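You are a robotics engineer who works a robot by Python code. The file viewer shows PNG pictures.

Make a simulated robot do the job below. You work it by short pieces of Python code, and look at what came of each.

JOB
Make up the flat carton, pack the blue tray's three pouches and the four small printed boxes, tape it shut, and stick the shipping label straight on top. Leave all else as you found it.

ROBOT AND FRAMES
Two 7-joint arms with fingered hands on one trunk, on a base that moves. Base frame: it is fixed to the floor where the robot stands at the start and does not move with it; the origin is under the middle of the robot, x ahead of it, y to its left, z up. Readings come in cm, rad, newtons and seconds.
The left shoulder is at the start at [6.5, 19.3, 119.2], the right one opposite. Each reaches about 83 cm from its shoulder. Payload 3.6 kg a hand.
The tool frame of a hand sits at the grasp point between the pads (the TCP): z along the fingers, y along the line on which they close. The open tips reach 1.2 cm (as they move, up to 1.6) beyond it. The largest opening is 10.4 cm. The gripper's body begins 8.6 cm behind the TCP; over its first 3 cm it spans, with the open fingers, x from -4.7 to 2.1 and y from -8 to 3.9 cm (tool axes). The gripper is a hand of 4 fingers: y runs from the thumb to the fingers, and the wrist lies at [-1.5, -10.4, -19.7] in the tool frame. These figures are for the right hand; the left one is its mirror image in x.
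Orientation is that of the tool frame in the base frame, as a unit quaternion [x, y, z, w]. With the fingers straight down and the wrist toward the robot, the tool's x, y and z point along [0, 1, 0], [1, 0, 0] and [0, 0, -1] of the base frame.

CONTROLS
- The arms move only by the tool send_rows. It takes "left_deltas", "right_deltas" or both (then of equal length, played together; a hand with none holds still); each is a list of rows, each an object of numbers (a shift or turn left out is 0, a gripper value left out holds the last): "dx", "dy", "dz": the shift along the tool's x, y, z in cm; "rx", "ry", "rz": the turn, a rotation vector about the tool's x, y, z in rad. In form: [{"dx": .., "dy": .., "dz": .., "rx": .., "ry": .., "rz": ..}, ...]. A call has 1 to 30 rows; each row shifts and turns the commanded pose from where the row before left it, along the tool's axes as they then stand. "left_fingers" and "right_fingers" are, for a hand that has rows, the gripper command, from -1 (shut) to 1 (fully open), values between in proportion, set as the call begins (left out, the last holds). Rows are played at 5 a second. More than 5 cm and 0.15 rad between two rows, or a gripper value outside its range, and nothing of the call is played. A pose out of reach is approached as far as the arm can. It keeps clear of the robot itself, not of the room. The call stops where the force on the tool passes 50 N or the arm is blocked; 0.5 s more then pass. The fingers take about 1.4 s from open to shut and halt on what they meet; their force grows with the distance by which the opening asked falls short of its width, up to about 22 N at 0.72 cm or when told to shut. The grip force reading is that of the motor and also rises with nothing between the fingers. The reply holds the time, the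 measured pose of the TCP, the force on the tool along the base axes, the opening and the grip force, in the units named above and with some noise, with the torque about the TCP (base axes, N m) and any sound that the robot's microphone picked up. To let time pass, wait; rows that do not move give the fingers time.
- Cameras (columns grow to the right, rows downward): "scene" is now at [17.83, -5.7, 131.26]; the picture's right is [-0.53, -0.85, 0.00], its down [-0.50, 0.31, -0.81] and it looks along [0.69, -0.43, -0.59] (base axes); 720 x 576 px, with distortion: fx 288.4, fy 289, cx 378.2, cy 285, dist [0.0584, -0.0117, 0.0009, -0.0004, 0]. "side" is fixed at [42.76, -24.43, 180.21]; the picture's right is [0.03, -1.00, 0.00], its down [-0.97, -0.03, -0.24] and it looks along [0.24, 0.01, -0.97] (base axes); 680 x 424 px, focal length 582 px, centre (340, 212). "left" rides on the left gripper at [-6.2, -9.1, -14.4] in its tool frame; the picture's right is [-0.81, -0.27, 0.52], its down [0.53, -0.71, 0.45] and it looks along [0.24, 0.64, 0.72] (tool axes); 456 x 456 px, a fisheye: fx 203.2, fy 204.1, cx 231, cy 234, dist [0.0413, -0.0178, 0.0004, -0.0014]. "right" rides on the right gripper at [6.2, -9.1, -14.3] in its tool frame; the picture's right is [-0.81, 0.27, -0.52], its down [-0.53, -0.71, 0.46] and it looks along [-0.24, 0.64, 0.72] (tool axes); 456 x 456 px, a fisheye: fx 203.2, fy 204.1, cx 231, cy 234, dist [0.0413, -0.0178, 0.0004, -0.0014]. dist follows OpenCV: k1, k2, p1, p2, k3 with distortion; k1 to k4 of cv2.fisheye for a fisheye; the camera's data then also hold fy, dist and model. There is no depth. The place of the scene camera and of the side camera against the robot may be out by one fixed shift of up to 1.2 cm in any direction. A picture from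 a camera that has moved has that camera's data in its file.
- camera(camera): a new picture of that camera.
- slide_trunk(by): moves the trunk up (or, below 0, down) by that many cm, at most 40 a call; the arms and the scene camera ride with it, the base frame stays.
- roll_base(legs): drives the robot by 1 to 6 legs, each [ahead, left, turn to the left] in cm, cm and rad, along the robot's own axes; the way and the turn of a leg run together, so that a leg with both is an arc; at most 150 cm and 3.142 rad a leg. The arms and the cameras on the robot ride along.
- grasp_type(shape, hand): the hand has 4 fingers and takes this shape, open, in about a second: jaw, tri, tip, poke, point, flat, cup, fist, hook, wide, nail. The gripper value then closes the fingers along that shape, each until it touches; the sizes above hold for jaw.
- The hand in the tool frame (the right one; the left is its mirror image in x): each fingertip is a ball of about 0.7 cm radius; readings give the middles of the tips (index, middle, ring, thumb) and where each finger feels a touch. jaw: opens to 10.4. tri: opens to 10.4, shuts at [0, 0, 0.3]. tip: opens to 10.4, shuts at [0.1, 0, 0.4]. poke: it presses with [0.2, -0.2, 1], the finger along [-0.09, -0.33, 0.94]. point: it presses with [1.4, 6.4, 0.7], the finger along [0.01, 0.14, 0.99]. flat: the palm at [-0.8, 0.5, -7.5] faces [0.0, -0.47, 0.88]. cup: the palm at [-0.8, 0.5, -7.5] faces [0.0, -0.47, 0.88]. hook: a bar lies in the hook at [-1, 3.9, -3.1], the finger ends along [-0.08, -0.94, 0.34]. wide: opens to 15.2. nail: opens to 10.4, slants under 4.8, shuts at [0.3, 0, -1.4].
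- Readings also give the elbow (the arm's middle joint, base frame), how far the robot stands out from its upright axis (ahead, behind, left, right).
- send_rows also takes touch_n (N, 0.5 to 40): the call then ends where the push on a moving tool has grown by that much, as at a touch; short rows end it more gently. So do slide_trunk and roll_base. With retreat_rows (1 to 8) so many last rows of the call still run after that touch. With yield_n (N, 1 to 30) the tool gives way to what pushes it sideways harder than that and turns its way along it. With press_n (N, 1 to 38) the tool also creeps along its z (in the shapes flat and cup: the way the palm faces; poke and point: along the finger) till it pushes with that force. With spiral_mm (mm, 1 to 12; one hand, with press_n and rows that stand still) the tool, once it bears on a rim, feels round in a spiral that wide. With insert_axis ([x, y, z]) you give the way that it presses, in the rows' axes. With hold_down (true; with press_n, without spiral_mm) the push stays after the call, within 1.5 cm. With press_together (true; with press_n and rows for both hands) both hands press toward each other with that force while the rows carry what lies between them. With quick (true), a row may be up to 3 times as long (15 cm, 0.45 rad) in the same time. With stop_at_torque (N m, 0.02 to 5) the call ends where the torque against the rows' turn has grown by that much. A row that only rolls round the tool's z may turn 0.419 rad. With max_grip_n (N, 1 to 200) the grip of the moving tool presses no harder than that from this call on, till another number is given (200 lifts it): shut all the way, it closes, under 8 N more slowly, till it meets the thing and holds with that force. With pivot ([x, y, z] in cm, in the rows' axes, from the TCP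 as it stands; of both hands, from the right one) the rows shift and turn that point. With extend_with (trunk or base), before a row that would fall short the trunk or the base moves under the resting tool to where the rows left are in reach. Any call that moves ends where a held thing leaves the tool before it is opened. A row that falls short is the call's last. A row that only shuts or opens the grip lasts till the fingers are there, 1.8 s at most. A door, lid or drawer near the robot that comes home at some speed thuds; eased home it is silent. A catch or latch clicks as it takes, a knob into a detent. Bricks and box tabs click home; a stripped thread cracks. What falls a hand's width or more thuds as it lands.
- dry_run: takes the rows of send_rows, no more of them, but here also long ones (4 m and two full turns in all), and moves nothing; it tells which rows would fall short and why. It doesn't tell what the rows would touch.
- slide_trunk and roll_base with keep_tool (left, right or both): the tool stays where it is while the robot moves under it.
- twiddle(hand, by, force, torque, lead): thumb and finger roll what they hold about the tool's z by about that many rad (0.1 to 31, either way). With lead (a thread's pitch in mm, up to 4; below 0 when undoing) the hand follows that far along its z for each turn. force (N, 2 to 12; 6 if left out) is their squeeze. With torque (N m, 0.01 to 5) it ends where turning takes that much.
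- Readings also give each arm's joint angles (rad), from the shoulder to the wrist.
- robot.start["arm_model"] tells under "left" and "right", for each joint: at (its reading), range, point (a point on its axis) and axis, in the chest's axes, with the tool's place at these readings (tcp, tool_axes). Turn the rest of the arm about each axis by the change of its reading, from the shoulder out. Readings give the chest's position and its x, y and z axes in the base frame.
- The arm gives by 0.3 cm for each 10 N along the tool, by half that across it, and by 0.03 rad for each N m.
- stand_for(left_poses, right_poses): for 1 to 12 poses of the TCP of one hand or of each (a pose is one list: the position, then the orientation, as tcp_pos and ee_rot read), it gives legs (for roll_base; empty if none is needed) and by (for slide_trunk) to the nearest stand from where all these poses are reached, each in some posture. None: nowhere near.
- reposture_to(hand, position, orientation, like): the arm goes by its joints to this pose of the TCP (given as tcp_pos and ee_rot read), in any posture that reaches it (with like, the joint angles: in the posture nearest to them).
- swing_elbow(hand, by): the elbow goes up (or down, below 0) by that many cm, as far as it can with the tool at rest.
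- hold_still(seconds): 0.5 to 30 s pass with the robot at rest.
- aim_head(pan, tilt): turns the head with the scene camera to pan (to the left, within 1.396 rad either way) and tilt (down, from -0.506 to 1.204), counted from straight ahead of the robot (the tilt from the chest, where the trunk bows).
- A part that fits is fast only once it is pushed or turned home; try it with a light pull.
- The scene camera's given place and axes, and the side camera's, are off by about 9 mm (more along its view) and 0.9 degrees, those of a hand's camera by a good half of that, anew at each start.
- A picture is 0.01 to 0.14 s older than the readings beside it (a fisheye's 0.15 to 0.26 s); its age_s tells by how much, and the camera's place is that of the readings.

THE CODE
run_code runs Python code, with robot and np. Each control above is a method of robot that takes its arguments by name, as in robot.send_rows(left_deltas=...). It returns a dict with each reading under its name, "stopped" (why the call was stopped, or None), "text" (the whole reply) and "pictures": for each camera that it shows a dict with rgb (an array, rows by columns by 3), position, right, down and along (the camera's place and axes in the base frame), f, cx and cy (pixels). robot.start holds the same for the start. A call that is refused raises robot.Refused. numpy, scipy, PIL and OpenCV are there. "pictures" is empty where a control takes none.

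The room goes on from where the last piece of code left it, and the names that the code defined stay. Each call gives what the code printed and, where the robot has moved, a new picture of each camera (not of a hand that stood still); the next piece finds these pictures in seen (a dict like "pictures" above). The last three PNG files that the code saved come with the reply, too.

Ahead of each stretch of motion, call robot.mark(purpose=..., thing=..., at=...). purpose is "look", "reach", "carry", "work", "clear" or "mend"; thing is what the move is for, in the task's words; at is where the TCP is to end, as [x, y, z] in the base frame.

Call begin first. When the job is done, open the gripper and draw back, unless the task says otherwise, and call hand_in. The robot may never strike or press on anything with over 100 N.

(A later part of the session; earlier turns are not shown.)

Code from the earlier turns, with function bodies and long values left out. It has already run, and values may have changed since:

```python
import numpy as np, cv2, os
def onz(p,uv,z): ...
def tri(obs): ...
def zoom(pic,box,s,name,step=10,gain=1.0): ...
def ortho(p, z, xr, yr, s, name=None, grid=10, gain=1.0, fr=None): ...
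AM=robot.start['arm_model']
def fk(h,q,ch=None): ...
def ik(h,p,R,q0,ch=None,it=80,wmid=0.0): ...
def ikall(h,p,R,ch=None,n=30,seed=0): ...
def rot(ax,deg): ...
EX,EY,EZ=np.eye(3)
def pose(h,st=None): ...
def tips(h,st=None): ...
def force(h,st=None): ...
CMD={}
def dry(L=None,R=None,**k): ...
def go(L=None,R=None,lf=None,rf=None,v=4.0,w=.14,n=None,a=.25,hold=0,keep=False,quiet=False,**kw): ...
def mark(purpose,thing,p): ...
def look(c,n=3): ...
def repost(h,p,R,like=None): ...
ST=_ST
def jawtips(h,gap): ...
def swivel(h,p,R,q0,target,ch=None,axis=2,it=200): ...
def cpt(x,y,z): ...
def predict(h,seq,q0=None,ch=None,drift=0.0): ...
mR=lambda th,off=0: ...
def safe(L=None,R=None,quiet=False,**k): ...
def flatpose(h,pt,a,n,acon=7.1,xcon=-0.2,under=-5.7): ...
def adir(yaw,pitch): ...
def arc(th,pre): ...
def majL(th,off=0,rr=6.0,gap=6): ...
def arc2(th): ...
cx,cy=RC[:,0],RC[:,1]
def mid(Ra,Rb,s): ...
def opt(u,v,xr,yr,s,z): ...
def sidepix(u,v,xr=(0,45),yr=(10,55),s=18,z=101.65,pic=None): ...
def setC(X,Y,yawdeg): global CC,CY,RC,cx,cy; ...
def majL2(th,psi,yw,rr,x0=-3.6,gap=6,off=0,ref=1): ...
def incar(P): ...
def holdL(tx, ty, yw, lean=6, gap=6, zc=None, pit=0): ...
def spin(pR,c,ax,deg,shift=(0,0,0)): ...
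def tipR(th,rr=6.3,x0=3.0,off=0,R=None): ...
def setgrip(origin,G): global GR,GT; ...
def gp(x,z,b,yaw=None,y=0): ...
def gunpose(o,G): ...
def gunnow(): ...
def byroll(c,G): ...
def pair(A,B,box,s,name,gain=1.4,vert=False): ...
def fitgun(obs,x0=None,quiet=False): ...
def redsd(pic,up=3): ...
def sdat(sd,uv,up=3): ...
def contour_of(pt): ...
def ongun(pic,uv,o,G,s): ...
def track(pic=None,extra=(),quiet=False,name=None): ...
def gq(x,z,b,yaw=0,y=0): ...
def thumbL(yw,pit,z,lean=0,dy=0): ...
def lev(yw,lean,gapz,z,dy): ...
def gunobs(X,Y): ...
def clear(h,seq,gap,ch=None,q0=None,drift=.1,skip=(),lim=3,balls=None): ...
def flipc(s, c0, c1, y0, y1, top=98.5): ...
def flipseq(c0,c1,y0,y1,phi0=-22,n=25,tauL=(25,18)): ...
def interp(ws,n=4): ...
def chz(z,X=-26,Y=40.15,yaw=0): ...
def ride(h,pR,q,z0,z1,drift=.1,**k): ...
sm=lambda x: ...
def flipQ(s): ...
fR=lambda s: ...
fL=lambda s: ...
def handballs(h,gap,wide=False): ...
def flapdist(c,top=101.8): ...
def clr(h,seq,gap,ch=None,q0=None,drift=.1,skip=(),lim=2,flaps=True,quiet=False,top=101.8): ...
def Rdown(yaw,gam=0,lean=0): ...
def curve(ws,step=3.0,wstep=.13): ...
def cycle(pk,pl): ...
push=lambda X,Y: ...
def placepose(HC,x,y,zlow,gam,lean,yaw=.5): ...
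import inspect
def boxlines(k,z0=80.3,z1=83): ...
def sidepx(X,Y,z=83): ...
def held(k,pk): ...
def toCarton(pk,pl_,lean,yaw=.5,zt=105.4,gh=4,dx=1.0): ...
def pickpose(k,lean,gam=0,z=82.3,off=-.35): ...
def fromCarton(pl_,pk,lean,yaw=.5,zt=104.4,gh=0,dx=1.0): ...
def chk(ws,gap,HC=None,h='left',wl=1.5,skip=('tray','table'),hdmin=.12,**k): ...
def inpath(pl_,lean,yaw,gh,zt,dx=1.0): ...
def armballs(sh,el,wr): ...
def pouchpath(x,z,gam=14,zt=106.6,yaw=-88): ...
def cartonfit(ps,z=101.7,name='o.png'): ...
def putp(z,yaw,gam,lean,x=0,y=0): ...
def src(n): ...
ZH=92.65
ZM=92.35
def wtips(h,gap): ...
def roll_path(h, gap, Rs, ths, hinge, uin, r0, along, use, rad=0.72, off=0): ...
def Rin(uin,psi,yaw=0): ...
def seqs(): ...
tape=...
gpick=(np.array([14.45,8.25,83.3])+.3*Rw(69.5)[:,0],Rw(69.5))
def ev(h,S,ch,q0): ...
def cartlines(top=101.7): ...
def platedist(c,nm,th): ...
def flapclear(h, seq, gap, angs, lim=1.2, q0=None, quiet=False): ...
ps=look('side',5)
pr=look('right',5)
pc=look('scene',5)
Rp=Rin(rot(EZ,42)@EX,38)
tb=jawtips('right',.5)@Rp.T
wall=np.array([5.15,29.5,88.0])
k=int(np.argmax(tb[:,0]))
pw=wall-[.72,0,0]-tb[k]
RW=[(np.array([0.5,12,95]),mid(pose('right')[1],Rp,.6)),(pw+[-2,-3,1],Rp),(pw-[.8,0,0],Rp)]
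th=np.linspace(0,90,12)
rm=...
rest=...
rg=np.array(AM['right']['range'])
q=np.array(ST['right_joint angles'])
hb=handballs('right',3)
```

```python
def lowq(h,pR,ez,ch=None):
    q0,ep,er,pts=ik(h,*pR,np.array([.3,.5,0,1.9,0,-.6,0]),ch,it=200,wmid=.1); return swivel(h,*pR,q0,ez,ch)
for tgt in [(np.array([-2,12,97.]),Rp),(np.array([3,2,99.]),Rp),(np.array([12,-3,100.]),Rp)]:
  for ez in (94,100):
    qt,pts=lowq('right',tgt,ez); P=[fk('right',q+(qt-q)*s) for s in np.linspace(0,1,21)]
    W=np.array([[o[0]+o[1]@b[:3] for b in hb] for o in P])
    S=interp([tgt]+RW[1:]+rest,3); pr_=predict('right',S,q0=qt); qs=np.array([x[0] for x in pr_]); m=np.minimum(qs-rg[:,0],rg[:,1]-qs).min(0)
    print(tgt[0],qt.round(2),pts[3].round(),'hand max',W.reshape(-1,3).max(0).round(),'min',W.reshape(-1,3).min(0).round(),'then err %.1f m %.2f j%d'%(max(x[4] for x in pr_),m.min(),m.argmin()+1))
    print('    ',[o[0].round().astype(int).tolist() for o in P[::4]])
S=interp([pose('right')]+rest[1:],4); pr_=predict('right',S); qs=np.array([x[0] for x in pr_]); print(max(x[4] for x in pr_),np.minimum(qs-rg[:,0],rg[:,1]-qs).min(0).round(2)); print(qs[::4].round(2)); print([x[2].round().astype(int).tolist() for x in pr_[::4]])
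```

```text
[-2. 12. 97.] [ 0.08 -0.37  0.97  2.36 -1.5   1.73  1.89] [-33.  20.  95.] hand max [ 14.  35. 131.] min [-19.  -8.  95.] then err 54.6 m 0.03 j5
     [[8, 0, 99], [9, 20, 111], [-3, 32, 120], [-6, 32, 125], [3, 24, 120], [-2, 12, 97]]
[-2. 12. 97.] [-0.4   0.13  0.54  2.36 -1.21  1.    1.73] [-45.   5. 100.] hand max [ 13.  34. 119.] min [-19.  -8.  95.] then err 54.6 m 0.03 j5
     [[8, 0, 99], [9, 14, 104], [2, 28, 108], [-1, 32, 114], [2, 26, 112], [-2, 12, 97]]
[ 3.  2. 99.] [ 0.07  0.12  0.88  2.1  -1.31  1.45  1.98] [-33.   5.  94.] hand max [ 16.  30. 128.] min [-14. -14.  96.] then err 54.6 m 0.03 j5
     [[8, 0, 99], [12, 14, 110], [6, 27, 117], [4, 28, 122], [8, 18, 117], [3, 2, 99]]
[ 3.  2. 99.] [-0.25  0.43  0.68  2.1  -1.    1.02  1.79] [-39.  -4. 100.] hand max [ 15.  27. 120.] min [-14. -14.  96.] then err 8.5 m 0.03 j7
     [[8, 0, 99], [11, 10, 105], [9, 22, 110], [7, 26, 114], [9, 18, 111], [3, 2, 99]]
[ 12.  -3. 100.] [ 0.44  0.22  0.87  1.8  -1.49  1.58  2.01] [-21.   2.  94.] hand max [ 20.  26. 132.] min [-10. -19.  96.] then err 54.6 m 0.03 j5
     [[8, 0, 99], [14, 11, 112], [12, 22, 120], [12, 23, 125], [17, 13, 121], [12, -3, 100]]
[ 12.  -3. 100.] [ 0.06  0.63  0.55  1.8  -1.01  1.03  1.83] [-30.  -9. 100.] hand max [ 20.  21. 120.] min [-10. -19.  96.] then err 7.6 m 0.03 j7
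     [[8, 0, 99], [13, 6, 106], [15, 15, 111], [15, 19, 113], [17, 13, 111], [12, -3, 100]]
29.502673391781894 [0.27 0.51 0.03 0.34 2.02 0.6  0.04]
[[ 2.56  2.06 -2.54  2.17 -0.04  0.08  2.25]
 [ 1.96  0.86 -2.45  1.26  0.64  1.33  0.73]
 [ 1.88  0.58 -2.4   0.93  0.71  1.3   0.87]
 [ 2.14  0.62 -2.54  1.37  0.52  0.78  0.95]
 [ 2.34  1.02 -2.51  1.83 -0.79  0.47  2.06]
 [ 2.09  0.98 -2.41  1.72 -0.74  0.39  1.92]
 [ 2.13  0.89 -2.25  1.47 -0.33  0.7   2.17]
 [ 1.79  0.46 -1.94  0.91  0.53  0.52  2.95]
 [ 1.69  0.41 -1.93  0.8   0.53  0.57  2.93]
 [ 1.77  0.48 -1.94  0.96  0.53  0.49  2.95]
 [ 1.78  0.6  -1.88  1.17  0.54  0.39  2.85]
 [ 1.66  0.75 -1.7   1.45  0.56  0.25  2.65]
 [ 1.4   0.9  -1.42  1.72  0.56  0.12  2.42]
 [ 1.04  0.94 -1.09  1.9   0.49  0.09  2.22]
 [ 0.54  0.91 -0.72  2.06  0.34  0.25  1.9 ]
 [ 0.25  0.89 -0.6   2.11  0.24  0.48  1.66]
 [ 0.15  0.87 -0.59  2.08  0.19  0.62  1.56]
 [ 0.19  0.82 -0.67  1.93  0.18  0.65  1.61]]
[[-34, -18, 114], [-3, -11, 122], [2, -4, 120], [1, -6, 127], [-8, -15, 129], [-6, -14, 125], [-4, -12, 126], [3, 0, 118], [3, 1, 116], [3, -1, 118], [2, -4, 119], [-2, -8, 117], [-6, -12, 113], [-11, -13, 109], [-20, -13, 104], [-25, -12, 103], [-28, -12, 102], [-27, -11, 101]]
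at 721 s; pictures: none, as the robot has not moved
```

```python
p,R=pose('left'); p0=p.copy(); CMD.pop('left',None); ux=rot(EZ,2.5)@EX
def earc(th,pre=.8): a=np.radians(th); a0=np.radians(14); return p0-ux*9*(np.sin(a)-np.sin(a0))-EZ*(pre+9*(np.cos(a0)-np.cos(a))),R
r=go(L=[earc(16,.8)],lf=1,n=3,quiet=True); print(r['stopped'],force('left'))
r=go(L=[earc(22,1.0),earc(28,1.0)],v=.5,quiet=True); print(r['stopped'],force('left'))
ps=look('side',3); pr=look('right',3); pl=look('left',3); print(tips('left').round(2))
ortho(ps,101.7,(2,35),(14,42),30,'o.png',grid=2,gain=1.3); zoom(pr,(50,230,200,400),5.5,'r.png',gain=1.4)
```

```text
None [1.17 0.1  7.9 ]
None [4.33 1.12 6.2 ]
[[28.57 30.71 96.27]
 [28.63 32.44 96.04]
 [28.56 34.16 96.36]
 [11.95 31.01 97.83]]
at 727 s; pictures: scene, left, side, o.png, r.png
```

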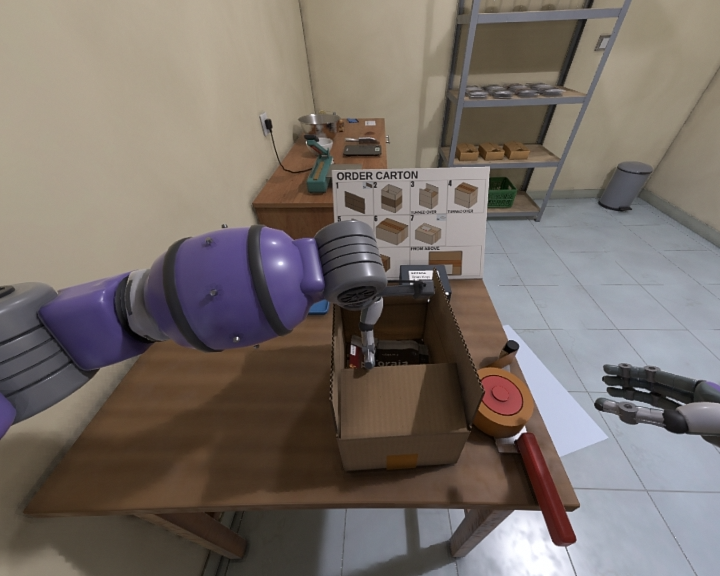

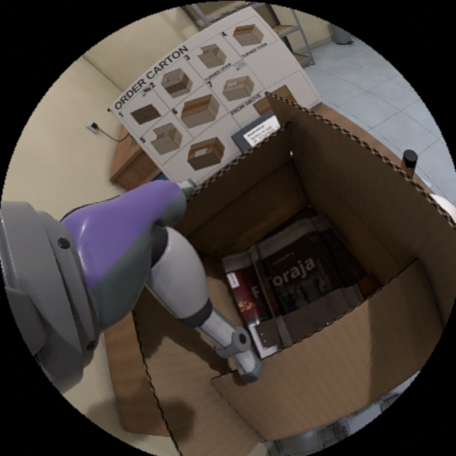

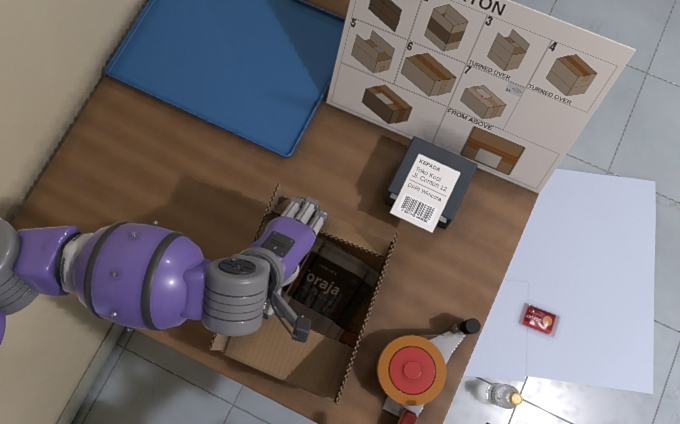

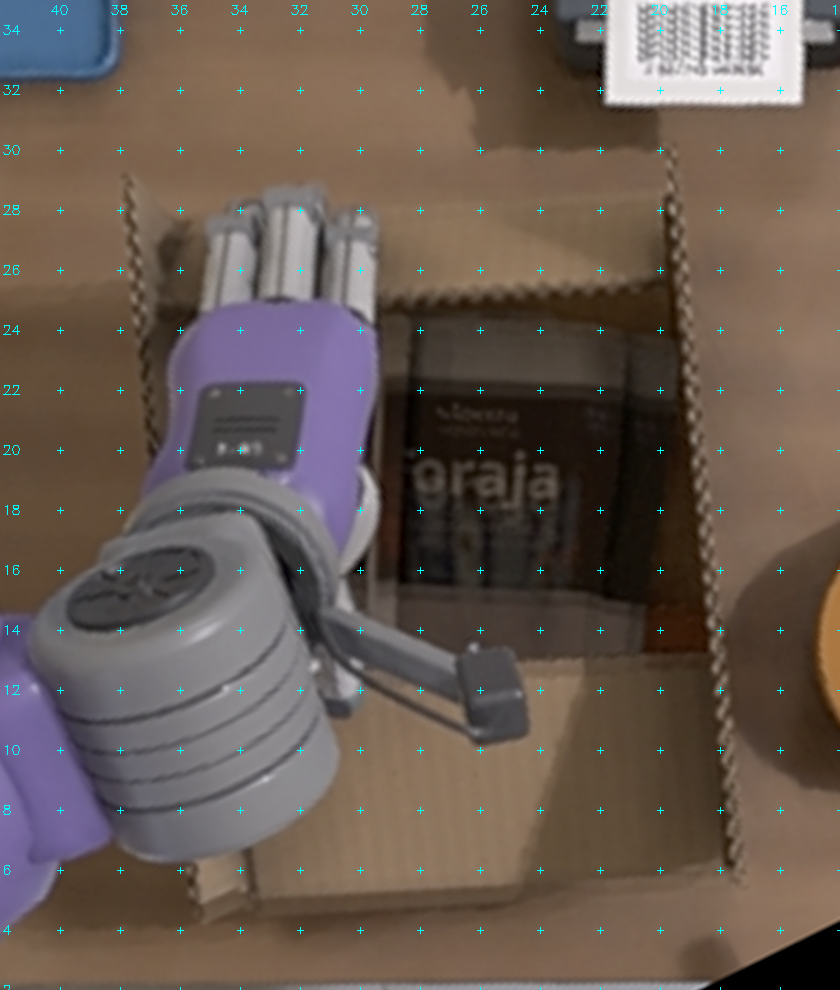

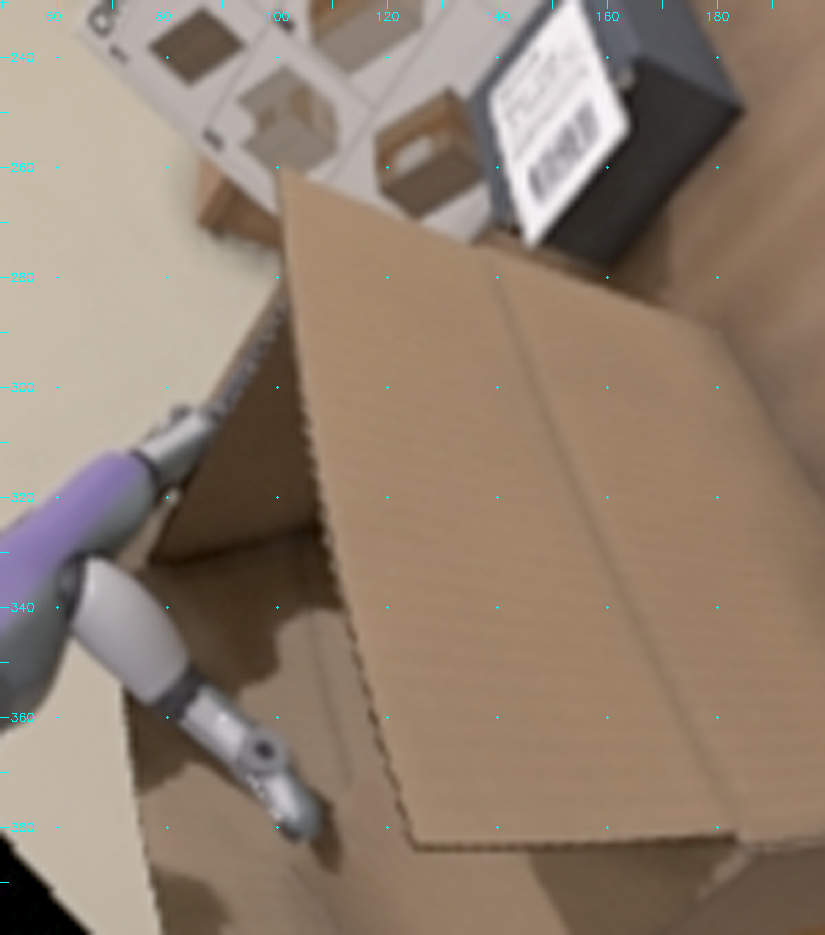

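```python
setC(17.25,27.5,5.3); ux=rot(EZ,3.0)@EX
p,R=pose('left'); tw=(tips('left')-p)@R; print(tw.round(2))
hf=cpt(12.62,0,ZM); t=tips('left')[1]-hf; d=np.array([t@-ux,t[2]]); rho=np.linalg.norm(d); th0_=np.degrees(np.arctan2(d[0],d[1])+np.arcsin(.87/rho)); r0=np.sqrt(rho**2-.87**2); print(th0_,r0)
_w=wtips
wtips=lambda h,g: tw if g=='now' else _w(h,g)
th=np.linspace(th0_,91,8); yw=np.degrees(np.arctan2(R[1,1],R[0,1]))
far=roll_path('left','now',[Rdown(yw,np.interp(t_,[th0_,60,91],[6,12,14.5]),0) for t_ in th],th,hf,-ux,r0,float(t@np.cross(EZ,-ux)),[1])
print(far[0][0]-p)
for p_,R_ in far: print(incar(p_+tw@R_.T)[[1,3]].round(1).tolist())
tipc=far[-1][0]+far[-1][1]@tw[1]
lv=[spin(far[-1],tipc,np.cross(EZ,ux),-a_) for a_ in(5,10,14.0)]
print(incar(lv[-1][0]+tw@lv[-1][1].T).round(2))
flapclear('left',far+lv,15.2,dict(left=0,right=0)); print(dry(L=far[1:]+lv,v=.8,w=.05))
```

```text
[[-0.59  8.4  -1.64]
 [ 1.14  8.52 -1.42]
 [ 2.86  8.45 -1.73]
 [ 0.03 -8.29 -1.49]]
28.075370018873407 3.717271487928328
[-0.   -0.    0.02]
[[11.8, 3.9, 96.0], [-5.0, 4.0, 97.9]]
[[11.3, 3.9, 95.7], [-5.4, 4.0, 98.1]]
[[10.9, 3.9, 95.4], [-5.7, 4.0, 98.2]]
[[10.6, 3.9, 95.0], [-6.0, 4.0, 98.3]]
[[10.3, 3.9, 94.5], [-6.2, 4.0, 98.2]]
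[[10.1, 3.9, 94.1], [-6.3, 4.0, 97.9]]
[[10.0, 3.9, 93.6], [-6.4, 4.0, 97.7]]
[[9.9, 3.9, 93.2], [-6.4, 4.0, 97.4]]
[[ 9.69  2.22 93.38]
 [ 9.94  3.94 93.17]
 [ 9.99  5.66 93.49]
 [-6.91  4.05 93.38]]
left err 0.01 marg 0.45 j6 elY 59..60 elz 112..115 {}
14 rows: every row is in reach
True
at 727 s; pictures: scene, side
```

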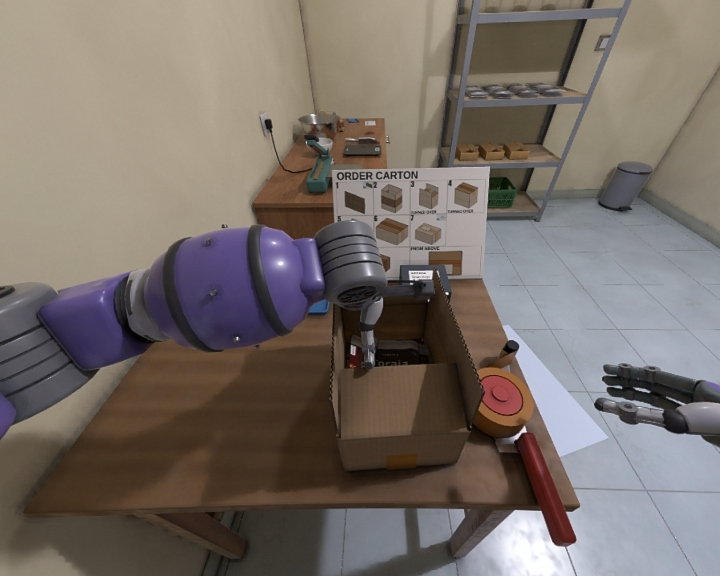

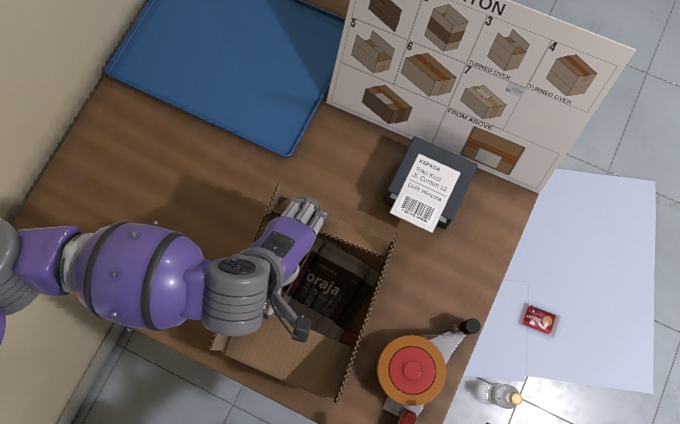

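```python
import time, inspect
ps=look('side'); pc=look('scene'); pl=look('left')
from PIL import Image
Image.fromarray(ps['rgb']).resize((1360,848)).save('a.png')
Image.fromarray(pc['rgb']).resize((1440,1152)).save('b.png')
Image.fromarray(pl['rgb']).resize((912,912)).save('c.png')
print(pose('left')); print(pose('right')); print(tips('left')); print(CMD)
print(len(far),len(lv))
for w in far+lv: print(np.round(w[0],2), np.round(w[1][:,2],2))
```

```text
(array([20.04, 31.14, 95.5 ]), array([[-0.02,  0.99, -0.1 ],
       [ 1.  ,  0.02, -0.  ],
       [ 0.  , -0.1 , -0.99]]))
(array([ 7.71, -0.34, 98.89]), array([[ 0.51,  0.69,  0.52],
       [ 0.13, -0.65,  0.75],
       [ 0.85, -0.31, -0.42]]))
[[28.57 30.71 96.27]
 [28.63 32.44 96.04]
 [28.56 34.16 96.36]
 [11.95 31.01 97.83]]
{}
8 3
[20.04 31.14 95.52] [-0.1  -0.   -0.99]
[19.54 31.11 95.47] [-0.13 -0.   -0.99]
[19.12 31.09 95.36] [-0.16 -0.   -0.99]
[18.79 31.07 95.21] [-0.19 -0.   -0.98]
[18.53 31.06 94.96] [-0.21 -0.   -0.98]
[18.34 31.05 94.62] [-0.23 -0.   -0.97]
[18.23 31.04 94.27] [-0.24 -0.   -0.97]
[18.2  31.04 93.93] [-0.25 -0.   -0.97]
[18.17 31.03 93.17] [-0.17 -0.   -0.99]
[18.2  31.04 92.42] [-0.08  0.   -1.  ]
[18.27 31.04 91.82] [-0.01  0.01 -1.  ]
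at 727 s; pictures: a.png, b.png, c.png
```

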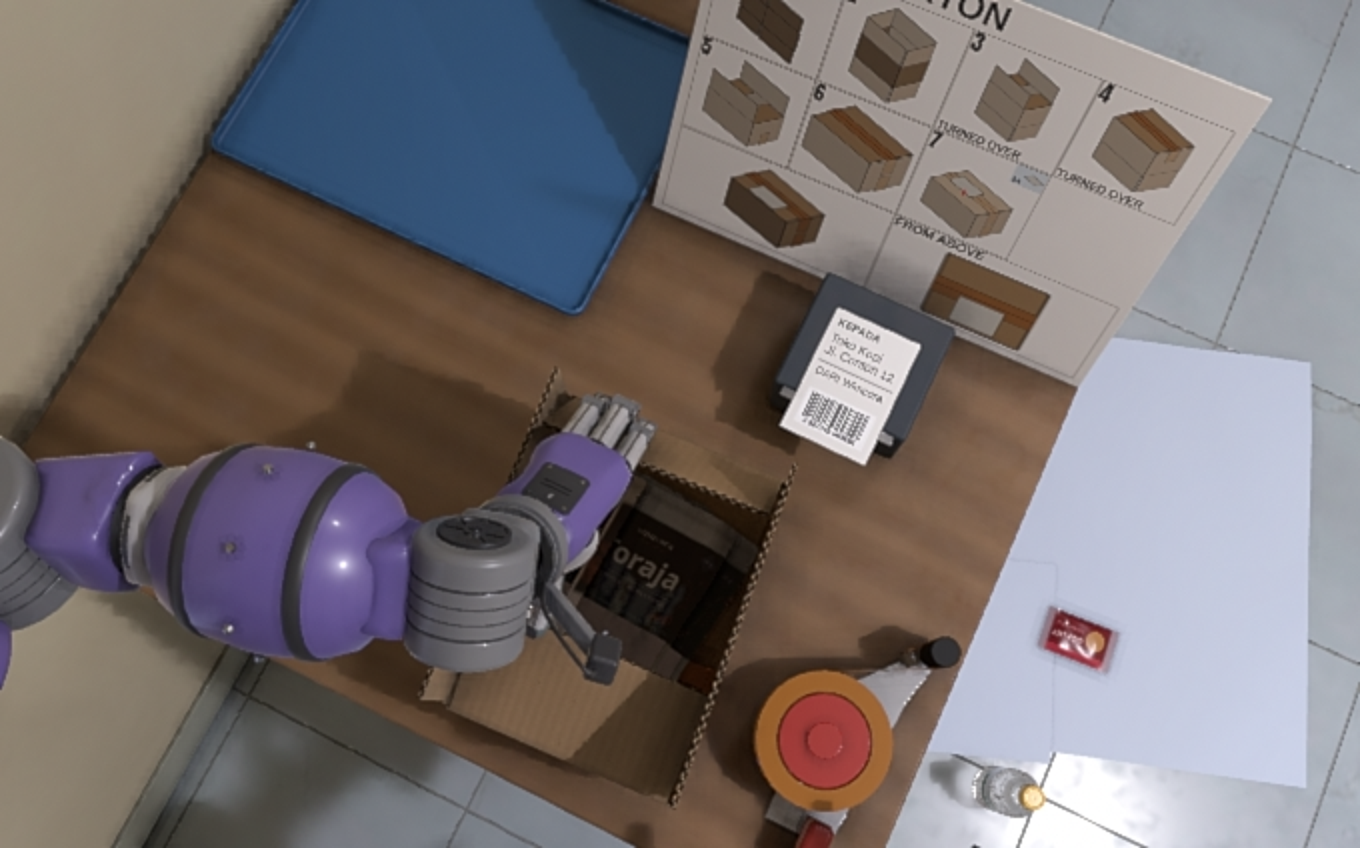

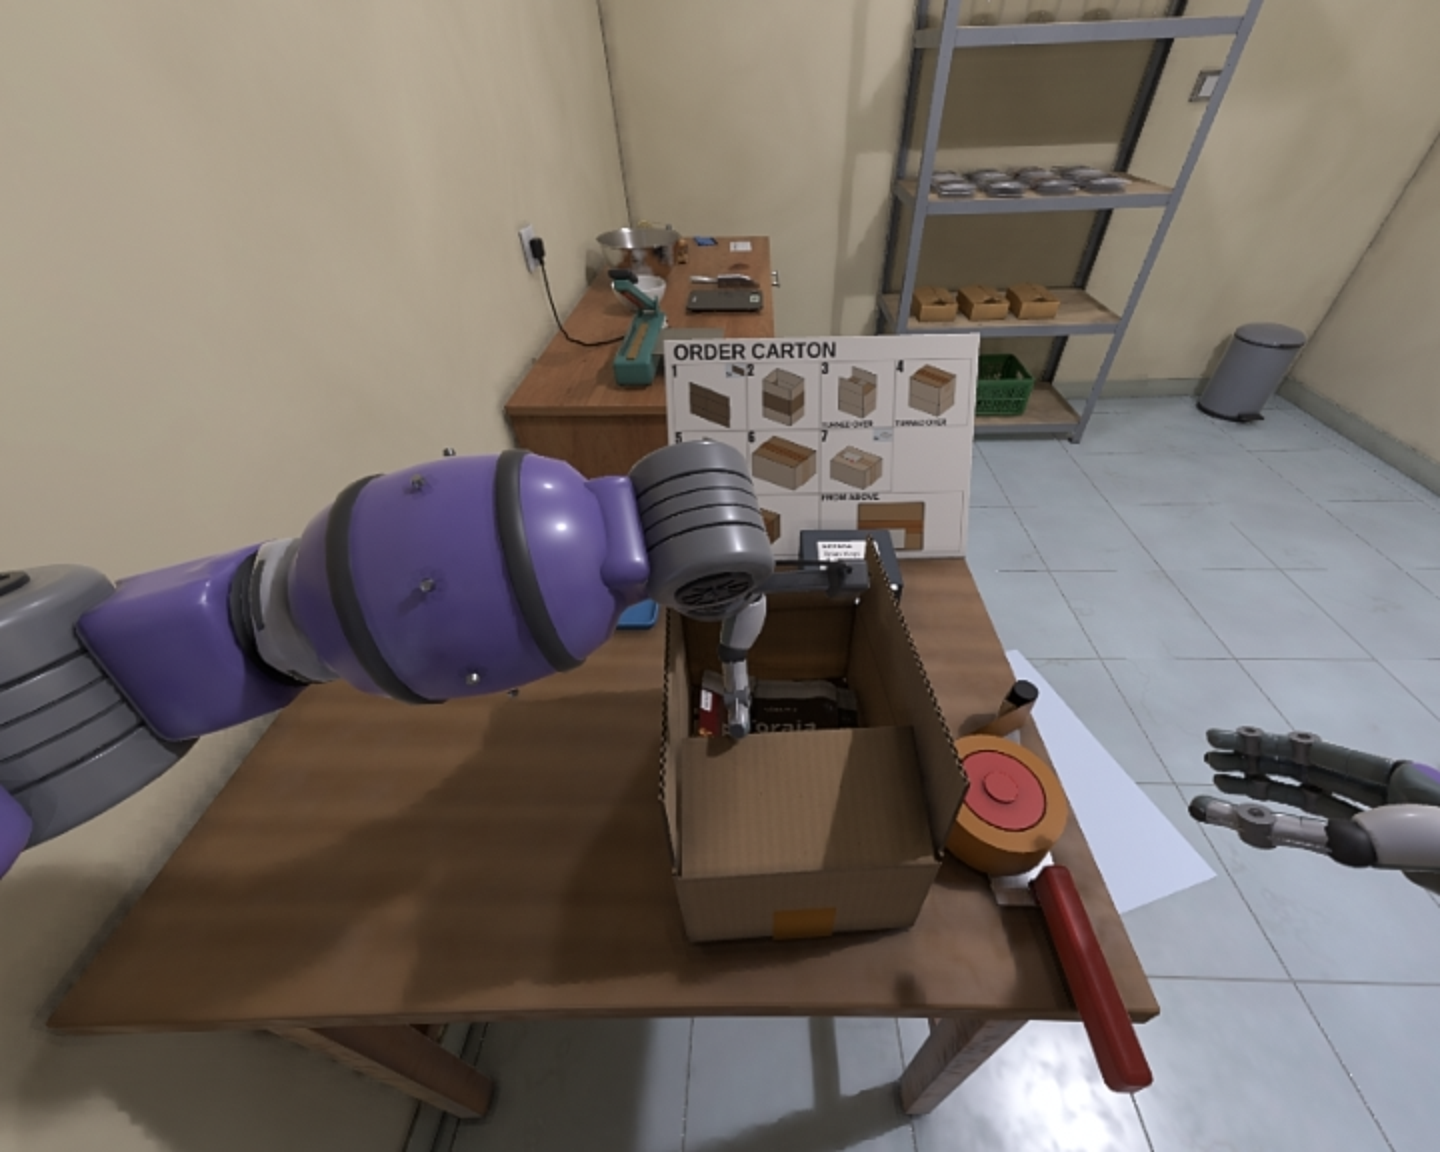

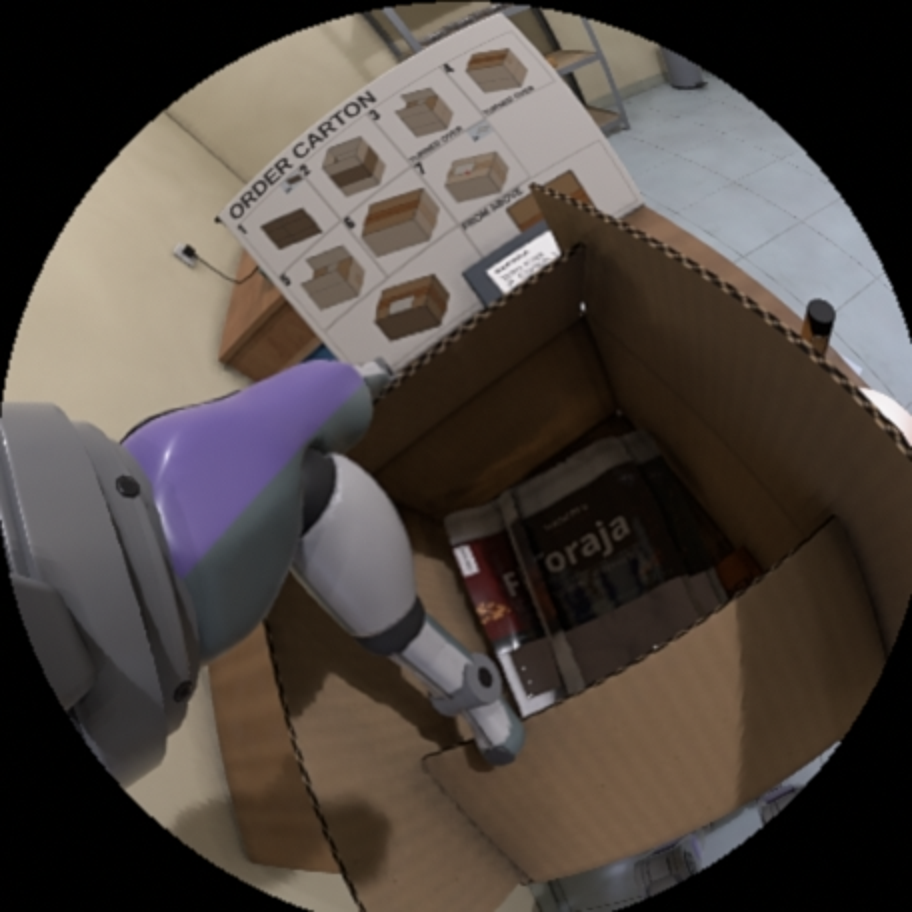

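```python
mark('work','top minor flaps',lv[-1][0])
r=go(L=far[1:]+lv, v=.8, w=.05)
print(r['stopped'], [k for k in r if 'leant' in k])
print(tips('left')); print(np.array([incar(t) for t in tips('left')]).round(2)); print(force('left'))
```

```text
t 730.5 stopped: None
  > left_touch: [[-0.67, 7.96, -0.89], [0.82, 8.6, -0.75], -, [-0.04, -8.33, -0.94]]
  > left joints allow a turn about the tool's z of: [3.665, -1.92]
  > stops so far: 2
left p [18.14 31.12 92.38] z [ 0.01  0.01 -1.  ] y [1.   0.03 0.01] F [-0.29  0.64 14.4 ] M [ 0.14 -0.96  0.07] gap 15.17 grip 0.1
    q [ 1.54  0.45 -1.5   1.91  0.55 -1.53  1.47] elbow [  1.08  60.19 112.51]
    err left [-0.13  0.08  0.56] 1.0 rows 14
None []
[[26.36 30.78 93.94]
 [26.45 32.44 93.71]
 [26.5  34.19 94.19]
 [ 9.73 30.82 93.87]]
[[ 9.38  2.42 93.94]
 [ 9.62  4.07 93.71]
 [ 9.83  5.81 94.19]
 [-7.18  4.   93.87]]
[-0.29  0.64 14.4 ]
at 731 s; pictures: scene, left, side
```

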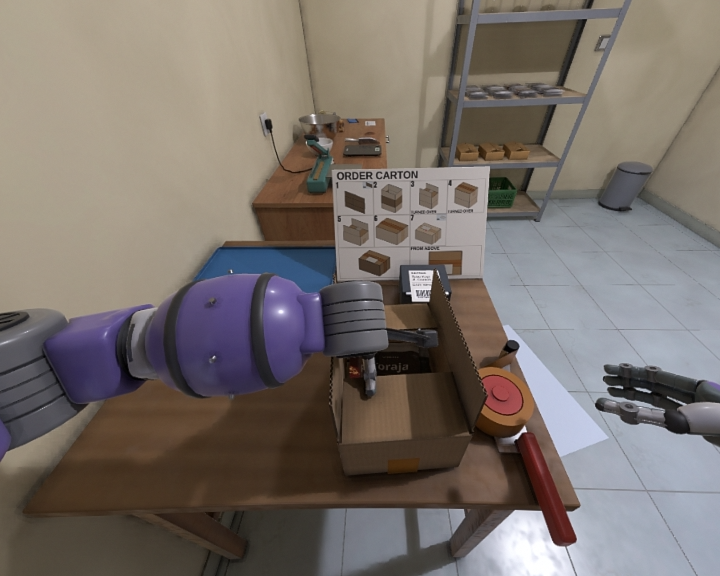

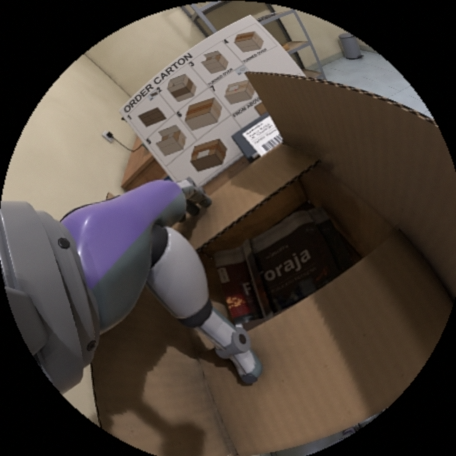

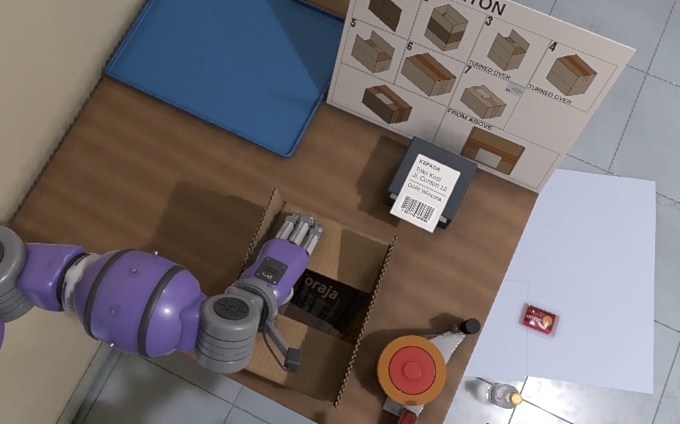

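```python
ps=look('side'); pc=look('scene'); pl=look('left')
ortho(ps,92.6,(0,38),(10,45),24,'a.png',grid=5,gain=1.5)
zoom(pl,(150,50,456,356),3,'b.png',gain=1.6)
zoom(pc,(310,260,520,490),4,'c.png',gain=1.4)
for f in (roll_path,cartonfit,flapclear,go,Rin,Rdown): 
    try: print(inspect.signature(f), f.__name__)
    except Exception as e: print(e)
```

```text
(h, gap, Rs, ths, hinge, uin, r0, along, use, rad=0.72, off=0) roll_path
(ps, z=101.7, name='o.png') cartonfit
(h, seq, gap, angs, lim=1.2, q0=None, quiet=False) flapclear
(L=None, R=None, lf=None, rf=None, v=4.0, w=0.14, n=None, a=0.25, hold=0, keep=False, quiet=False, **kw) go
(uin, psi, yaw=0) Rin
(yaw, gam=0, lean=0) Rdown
at 737 s; pictures: a.png, b.png, c.png
```

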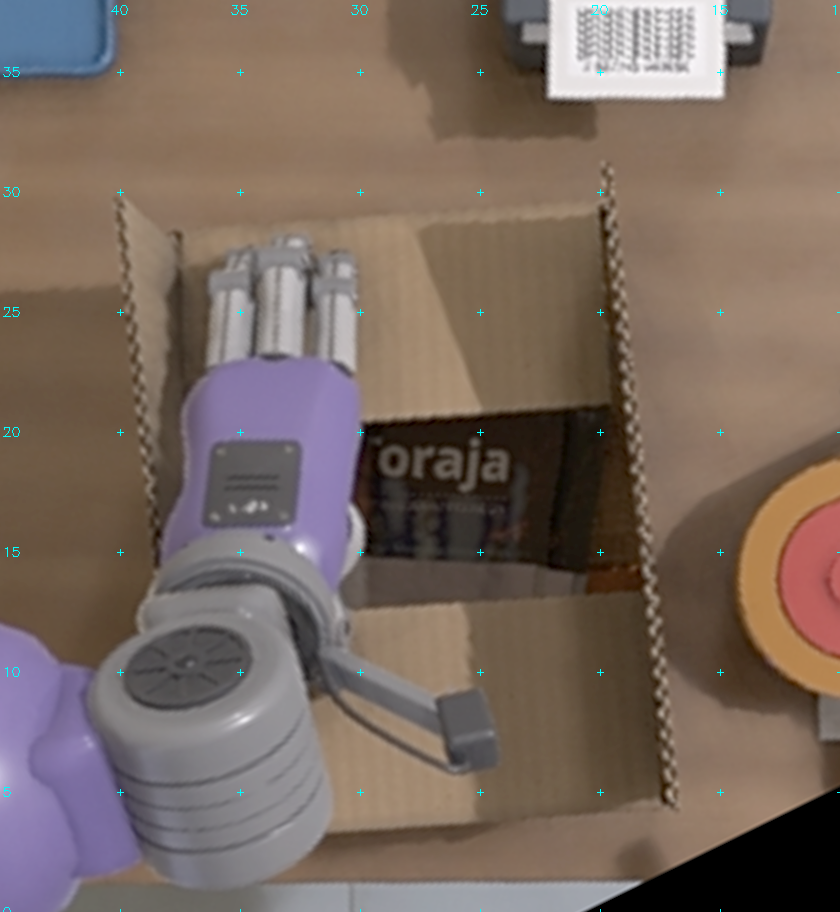

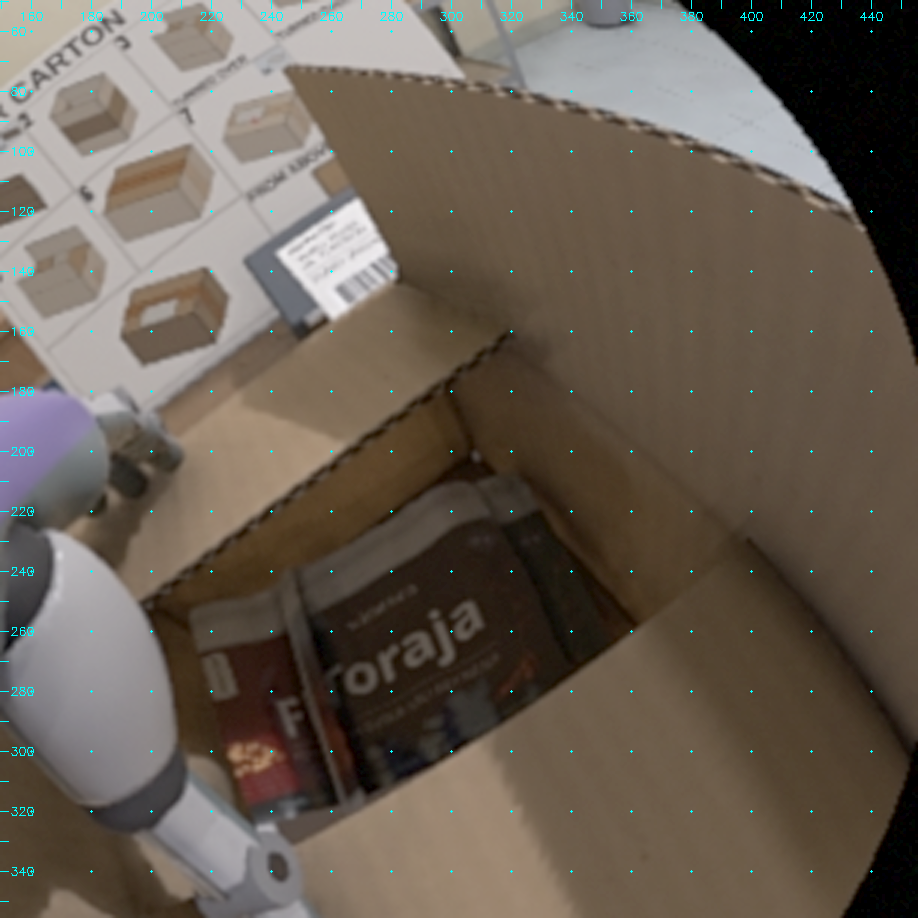

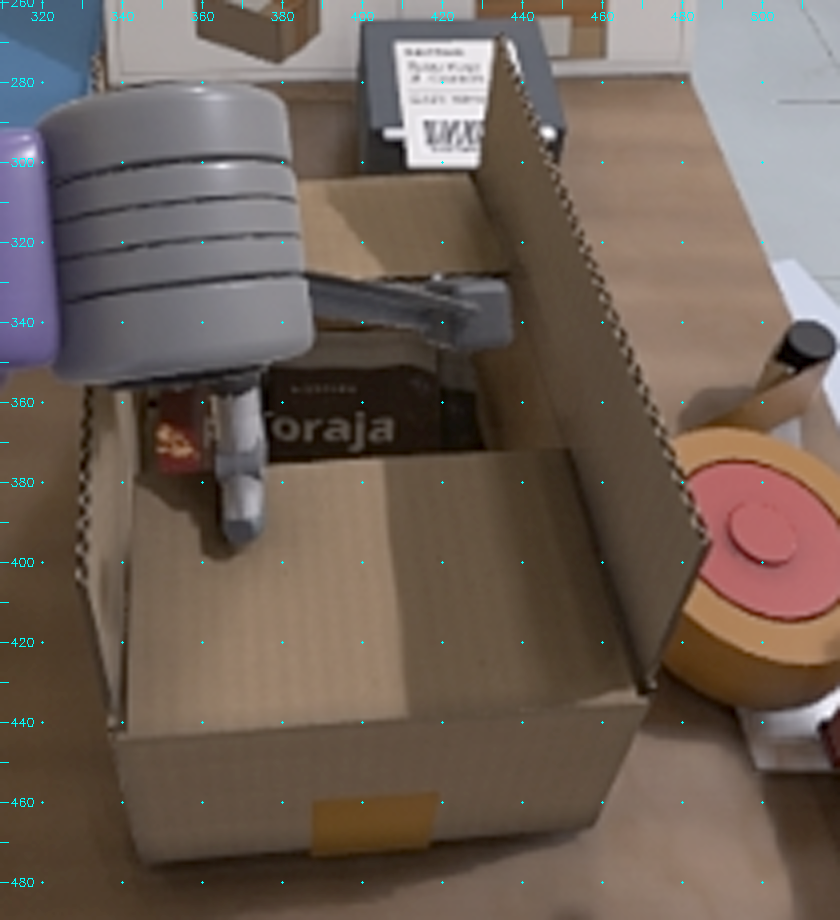

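```python
print('far tip R',tri([(pl,(320,160)),(pc,(437,328))]))
print('near tip R',tri([(pl,(399,229)),(pc,(452,372))]))
print('far hinge R',tri([(pl,(283,143)),(pc,(428,303))]))
print('right major far top',tri([(pl,(245,71)),(pc,(435,268))]))
for nm,uv in (('near L',(338,443)),('near R',(471,434))): print(nm,onz(pc,uv,92.5))
for nm,uv in (('near L b',(345,476)),('near R b',(458,466))): print(nm,onz(pc,uv,80.05))
print(cartonfit(ps))
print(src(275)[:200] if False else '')
```

```text
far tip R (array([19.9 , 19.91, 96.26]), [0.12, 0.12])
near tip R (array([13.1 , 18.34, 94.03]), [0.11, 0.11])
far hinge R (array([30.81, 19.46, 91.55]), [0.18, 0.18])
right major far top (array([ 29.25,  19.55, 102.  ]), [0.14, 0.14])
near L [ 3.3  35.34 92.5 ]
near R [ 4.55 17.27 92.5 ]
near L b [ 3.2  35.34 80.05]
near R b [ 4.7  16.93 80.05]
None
at 737 s; pictures: o.png
```

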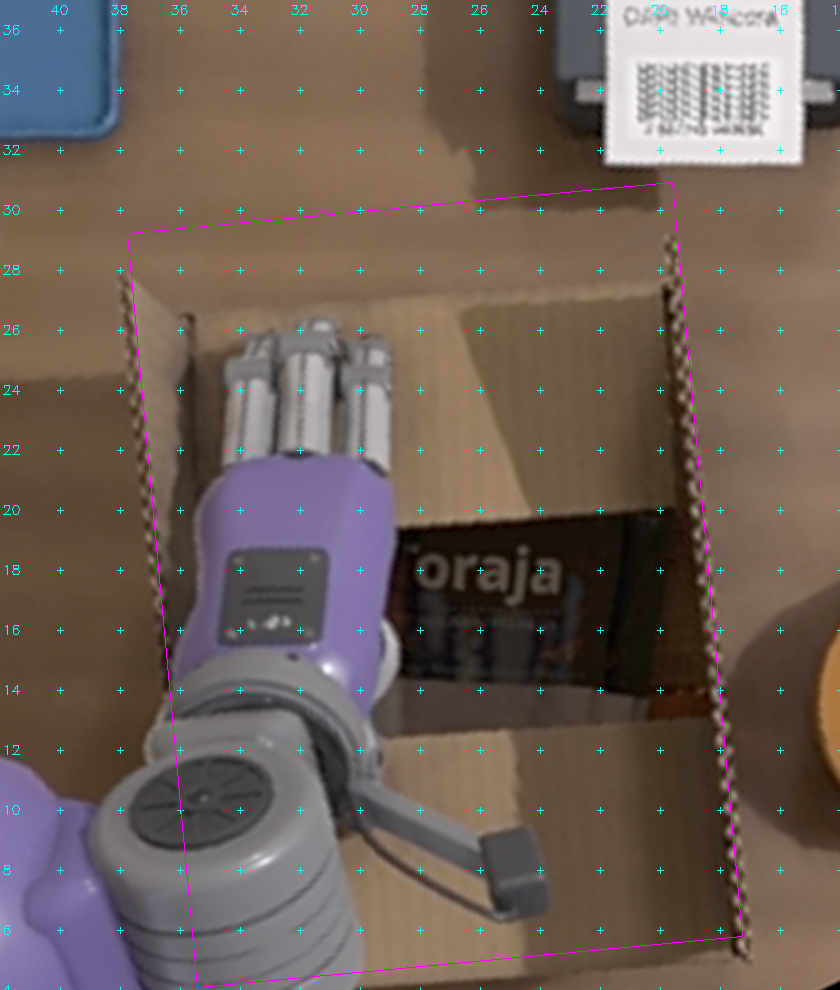

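```python
setC(16.3,27.45,5.3)
p0,R0=CMD['left'] if 'left' in CMD else pose('left')
print(p0)
w1=(p0+np.array([0,0,-0.65]),R0)
c=np.array([16.3,27.45,92.])
w2=spin(w1,c,EZ,-2.3,np.array([4.1,1.85,0]))
print(w2[0]); print(dry(L=[w1,w2]))
mark('work','top minor flaps and carton',w2[0])
r=go(L=[w1], v=.5, w=.05)
print(np.array([incar(t) for t in tips('left')]).round(2))
```

```text
[18.14 31.12 92.38]
[22.39 32.89 91.73]
2 rows: every row is in reach
True
t 737.8 stopped: None
  > left_touch: [-, [0.78, 8.74, -0.73], -, [0.06, -8.4, -0.93]]
  > left joints allow a turn about the tool's z of: [3.665, -1.92]
  > stops so far: 2
left p [18.24 31.01 92.02] z [ 0.01  0.01 -1.  ] y [1.   0.02 0.01] F [ 0.15  0.62 17.  ] M [ 0.15 -1.16  0.05] gap 15.18 grip 0.0
    q [ 1.53  0.45 -1.5   1.91  0.53 -1.52  1.47] elbow [  1.15  60.52 112.  ]
    err left [ 0.1  -0.11  0.29] 0.4 rows 2
[[10.41  2.25 93.64]
 [10.62  3.95 93.55]
 [10.86  5.63 93.89]
 [-6.14  3.87 93.45]]
at 738 s; pictures: scene, left, side
```

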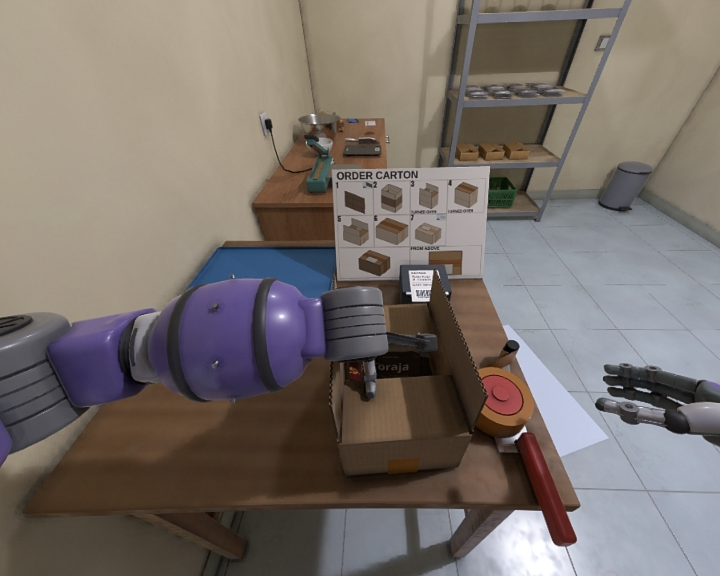

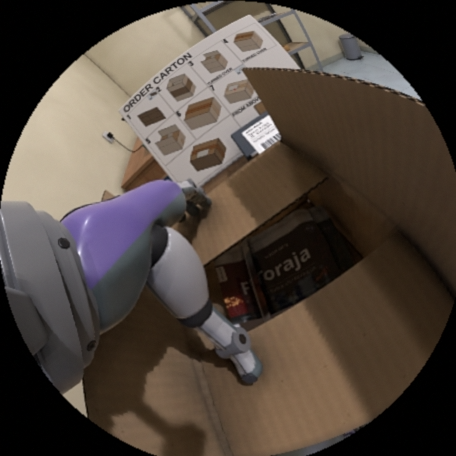

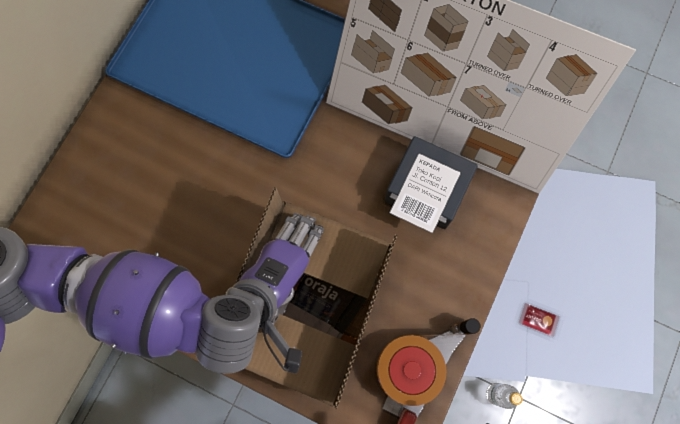

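```python
w2=(w2[0]+np.array([0,0,-0.3]),w2[1])
r=go(L=[w2], v=.9, w=.03)
ps=look('side'); pc=look('scene'); pl=look('left')
ortho(ps,92.6,(2,40),(10,45),24,'a.png',grid=2,gain=1.5)
zoom(pl,(150,50,456,356),3,'b.png',gain=1.6)
print(tips('left'))
```

```text
t 742.7 stopped: None
  > left_touch: [-, [1.56, 8.74, -0.73], -, [-0.05, -8.39, -0.77]]
  > left joints allow a turn about the tool's z of: [2.269, -1.92]
  > stops so far: 2
left p [21.83 32.84 90.59] z [-0.02  0.01 -1.  ] y [ 1.   -0.02 -0.02] F [-4.53 -1.65  8.7 ] M [ 0.13 -0.51 -0.1 ] gap 15.06 grip 0.0
    q [ 1.54  0.47 -1.5   1.76  0.59 -1.36  1.33] elbow [  1.07  60.95 112.46]
    err left [-0.56 -0.05 -0.84] 1.5 rows 7
[[30.13 32.04 91.88]
 [30.18 33.91 91.72]
 [30.36 35.51 92.21]
 [13.53 32.98 92.1 ]]
at 748 s; pictures: scene, left, side, a.png, b.png
```

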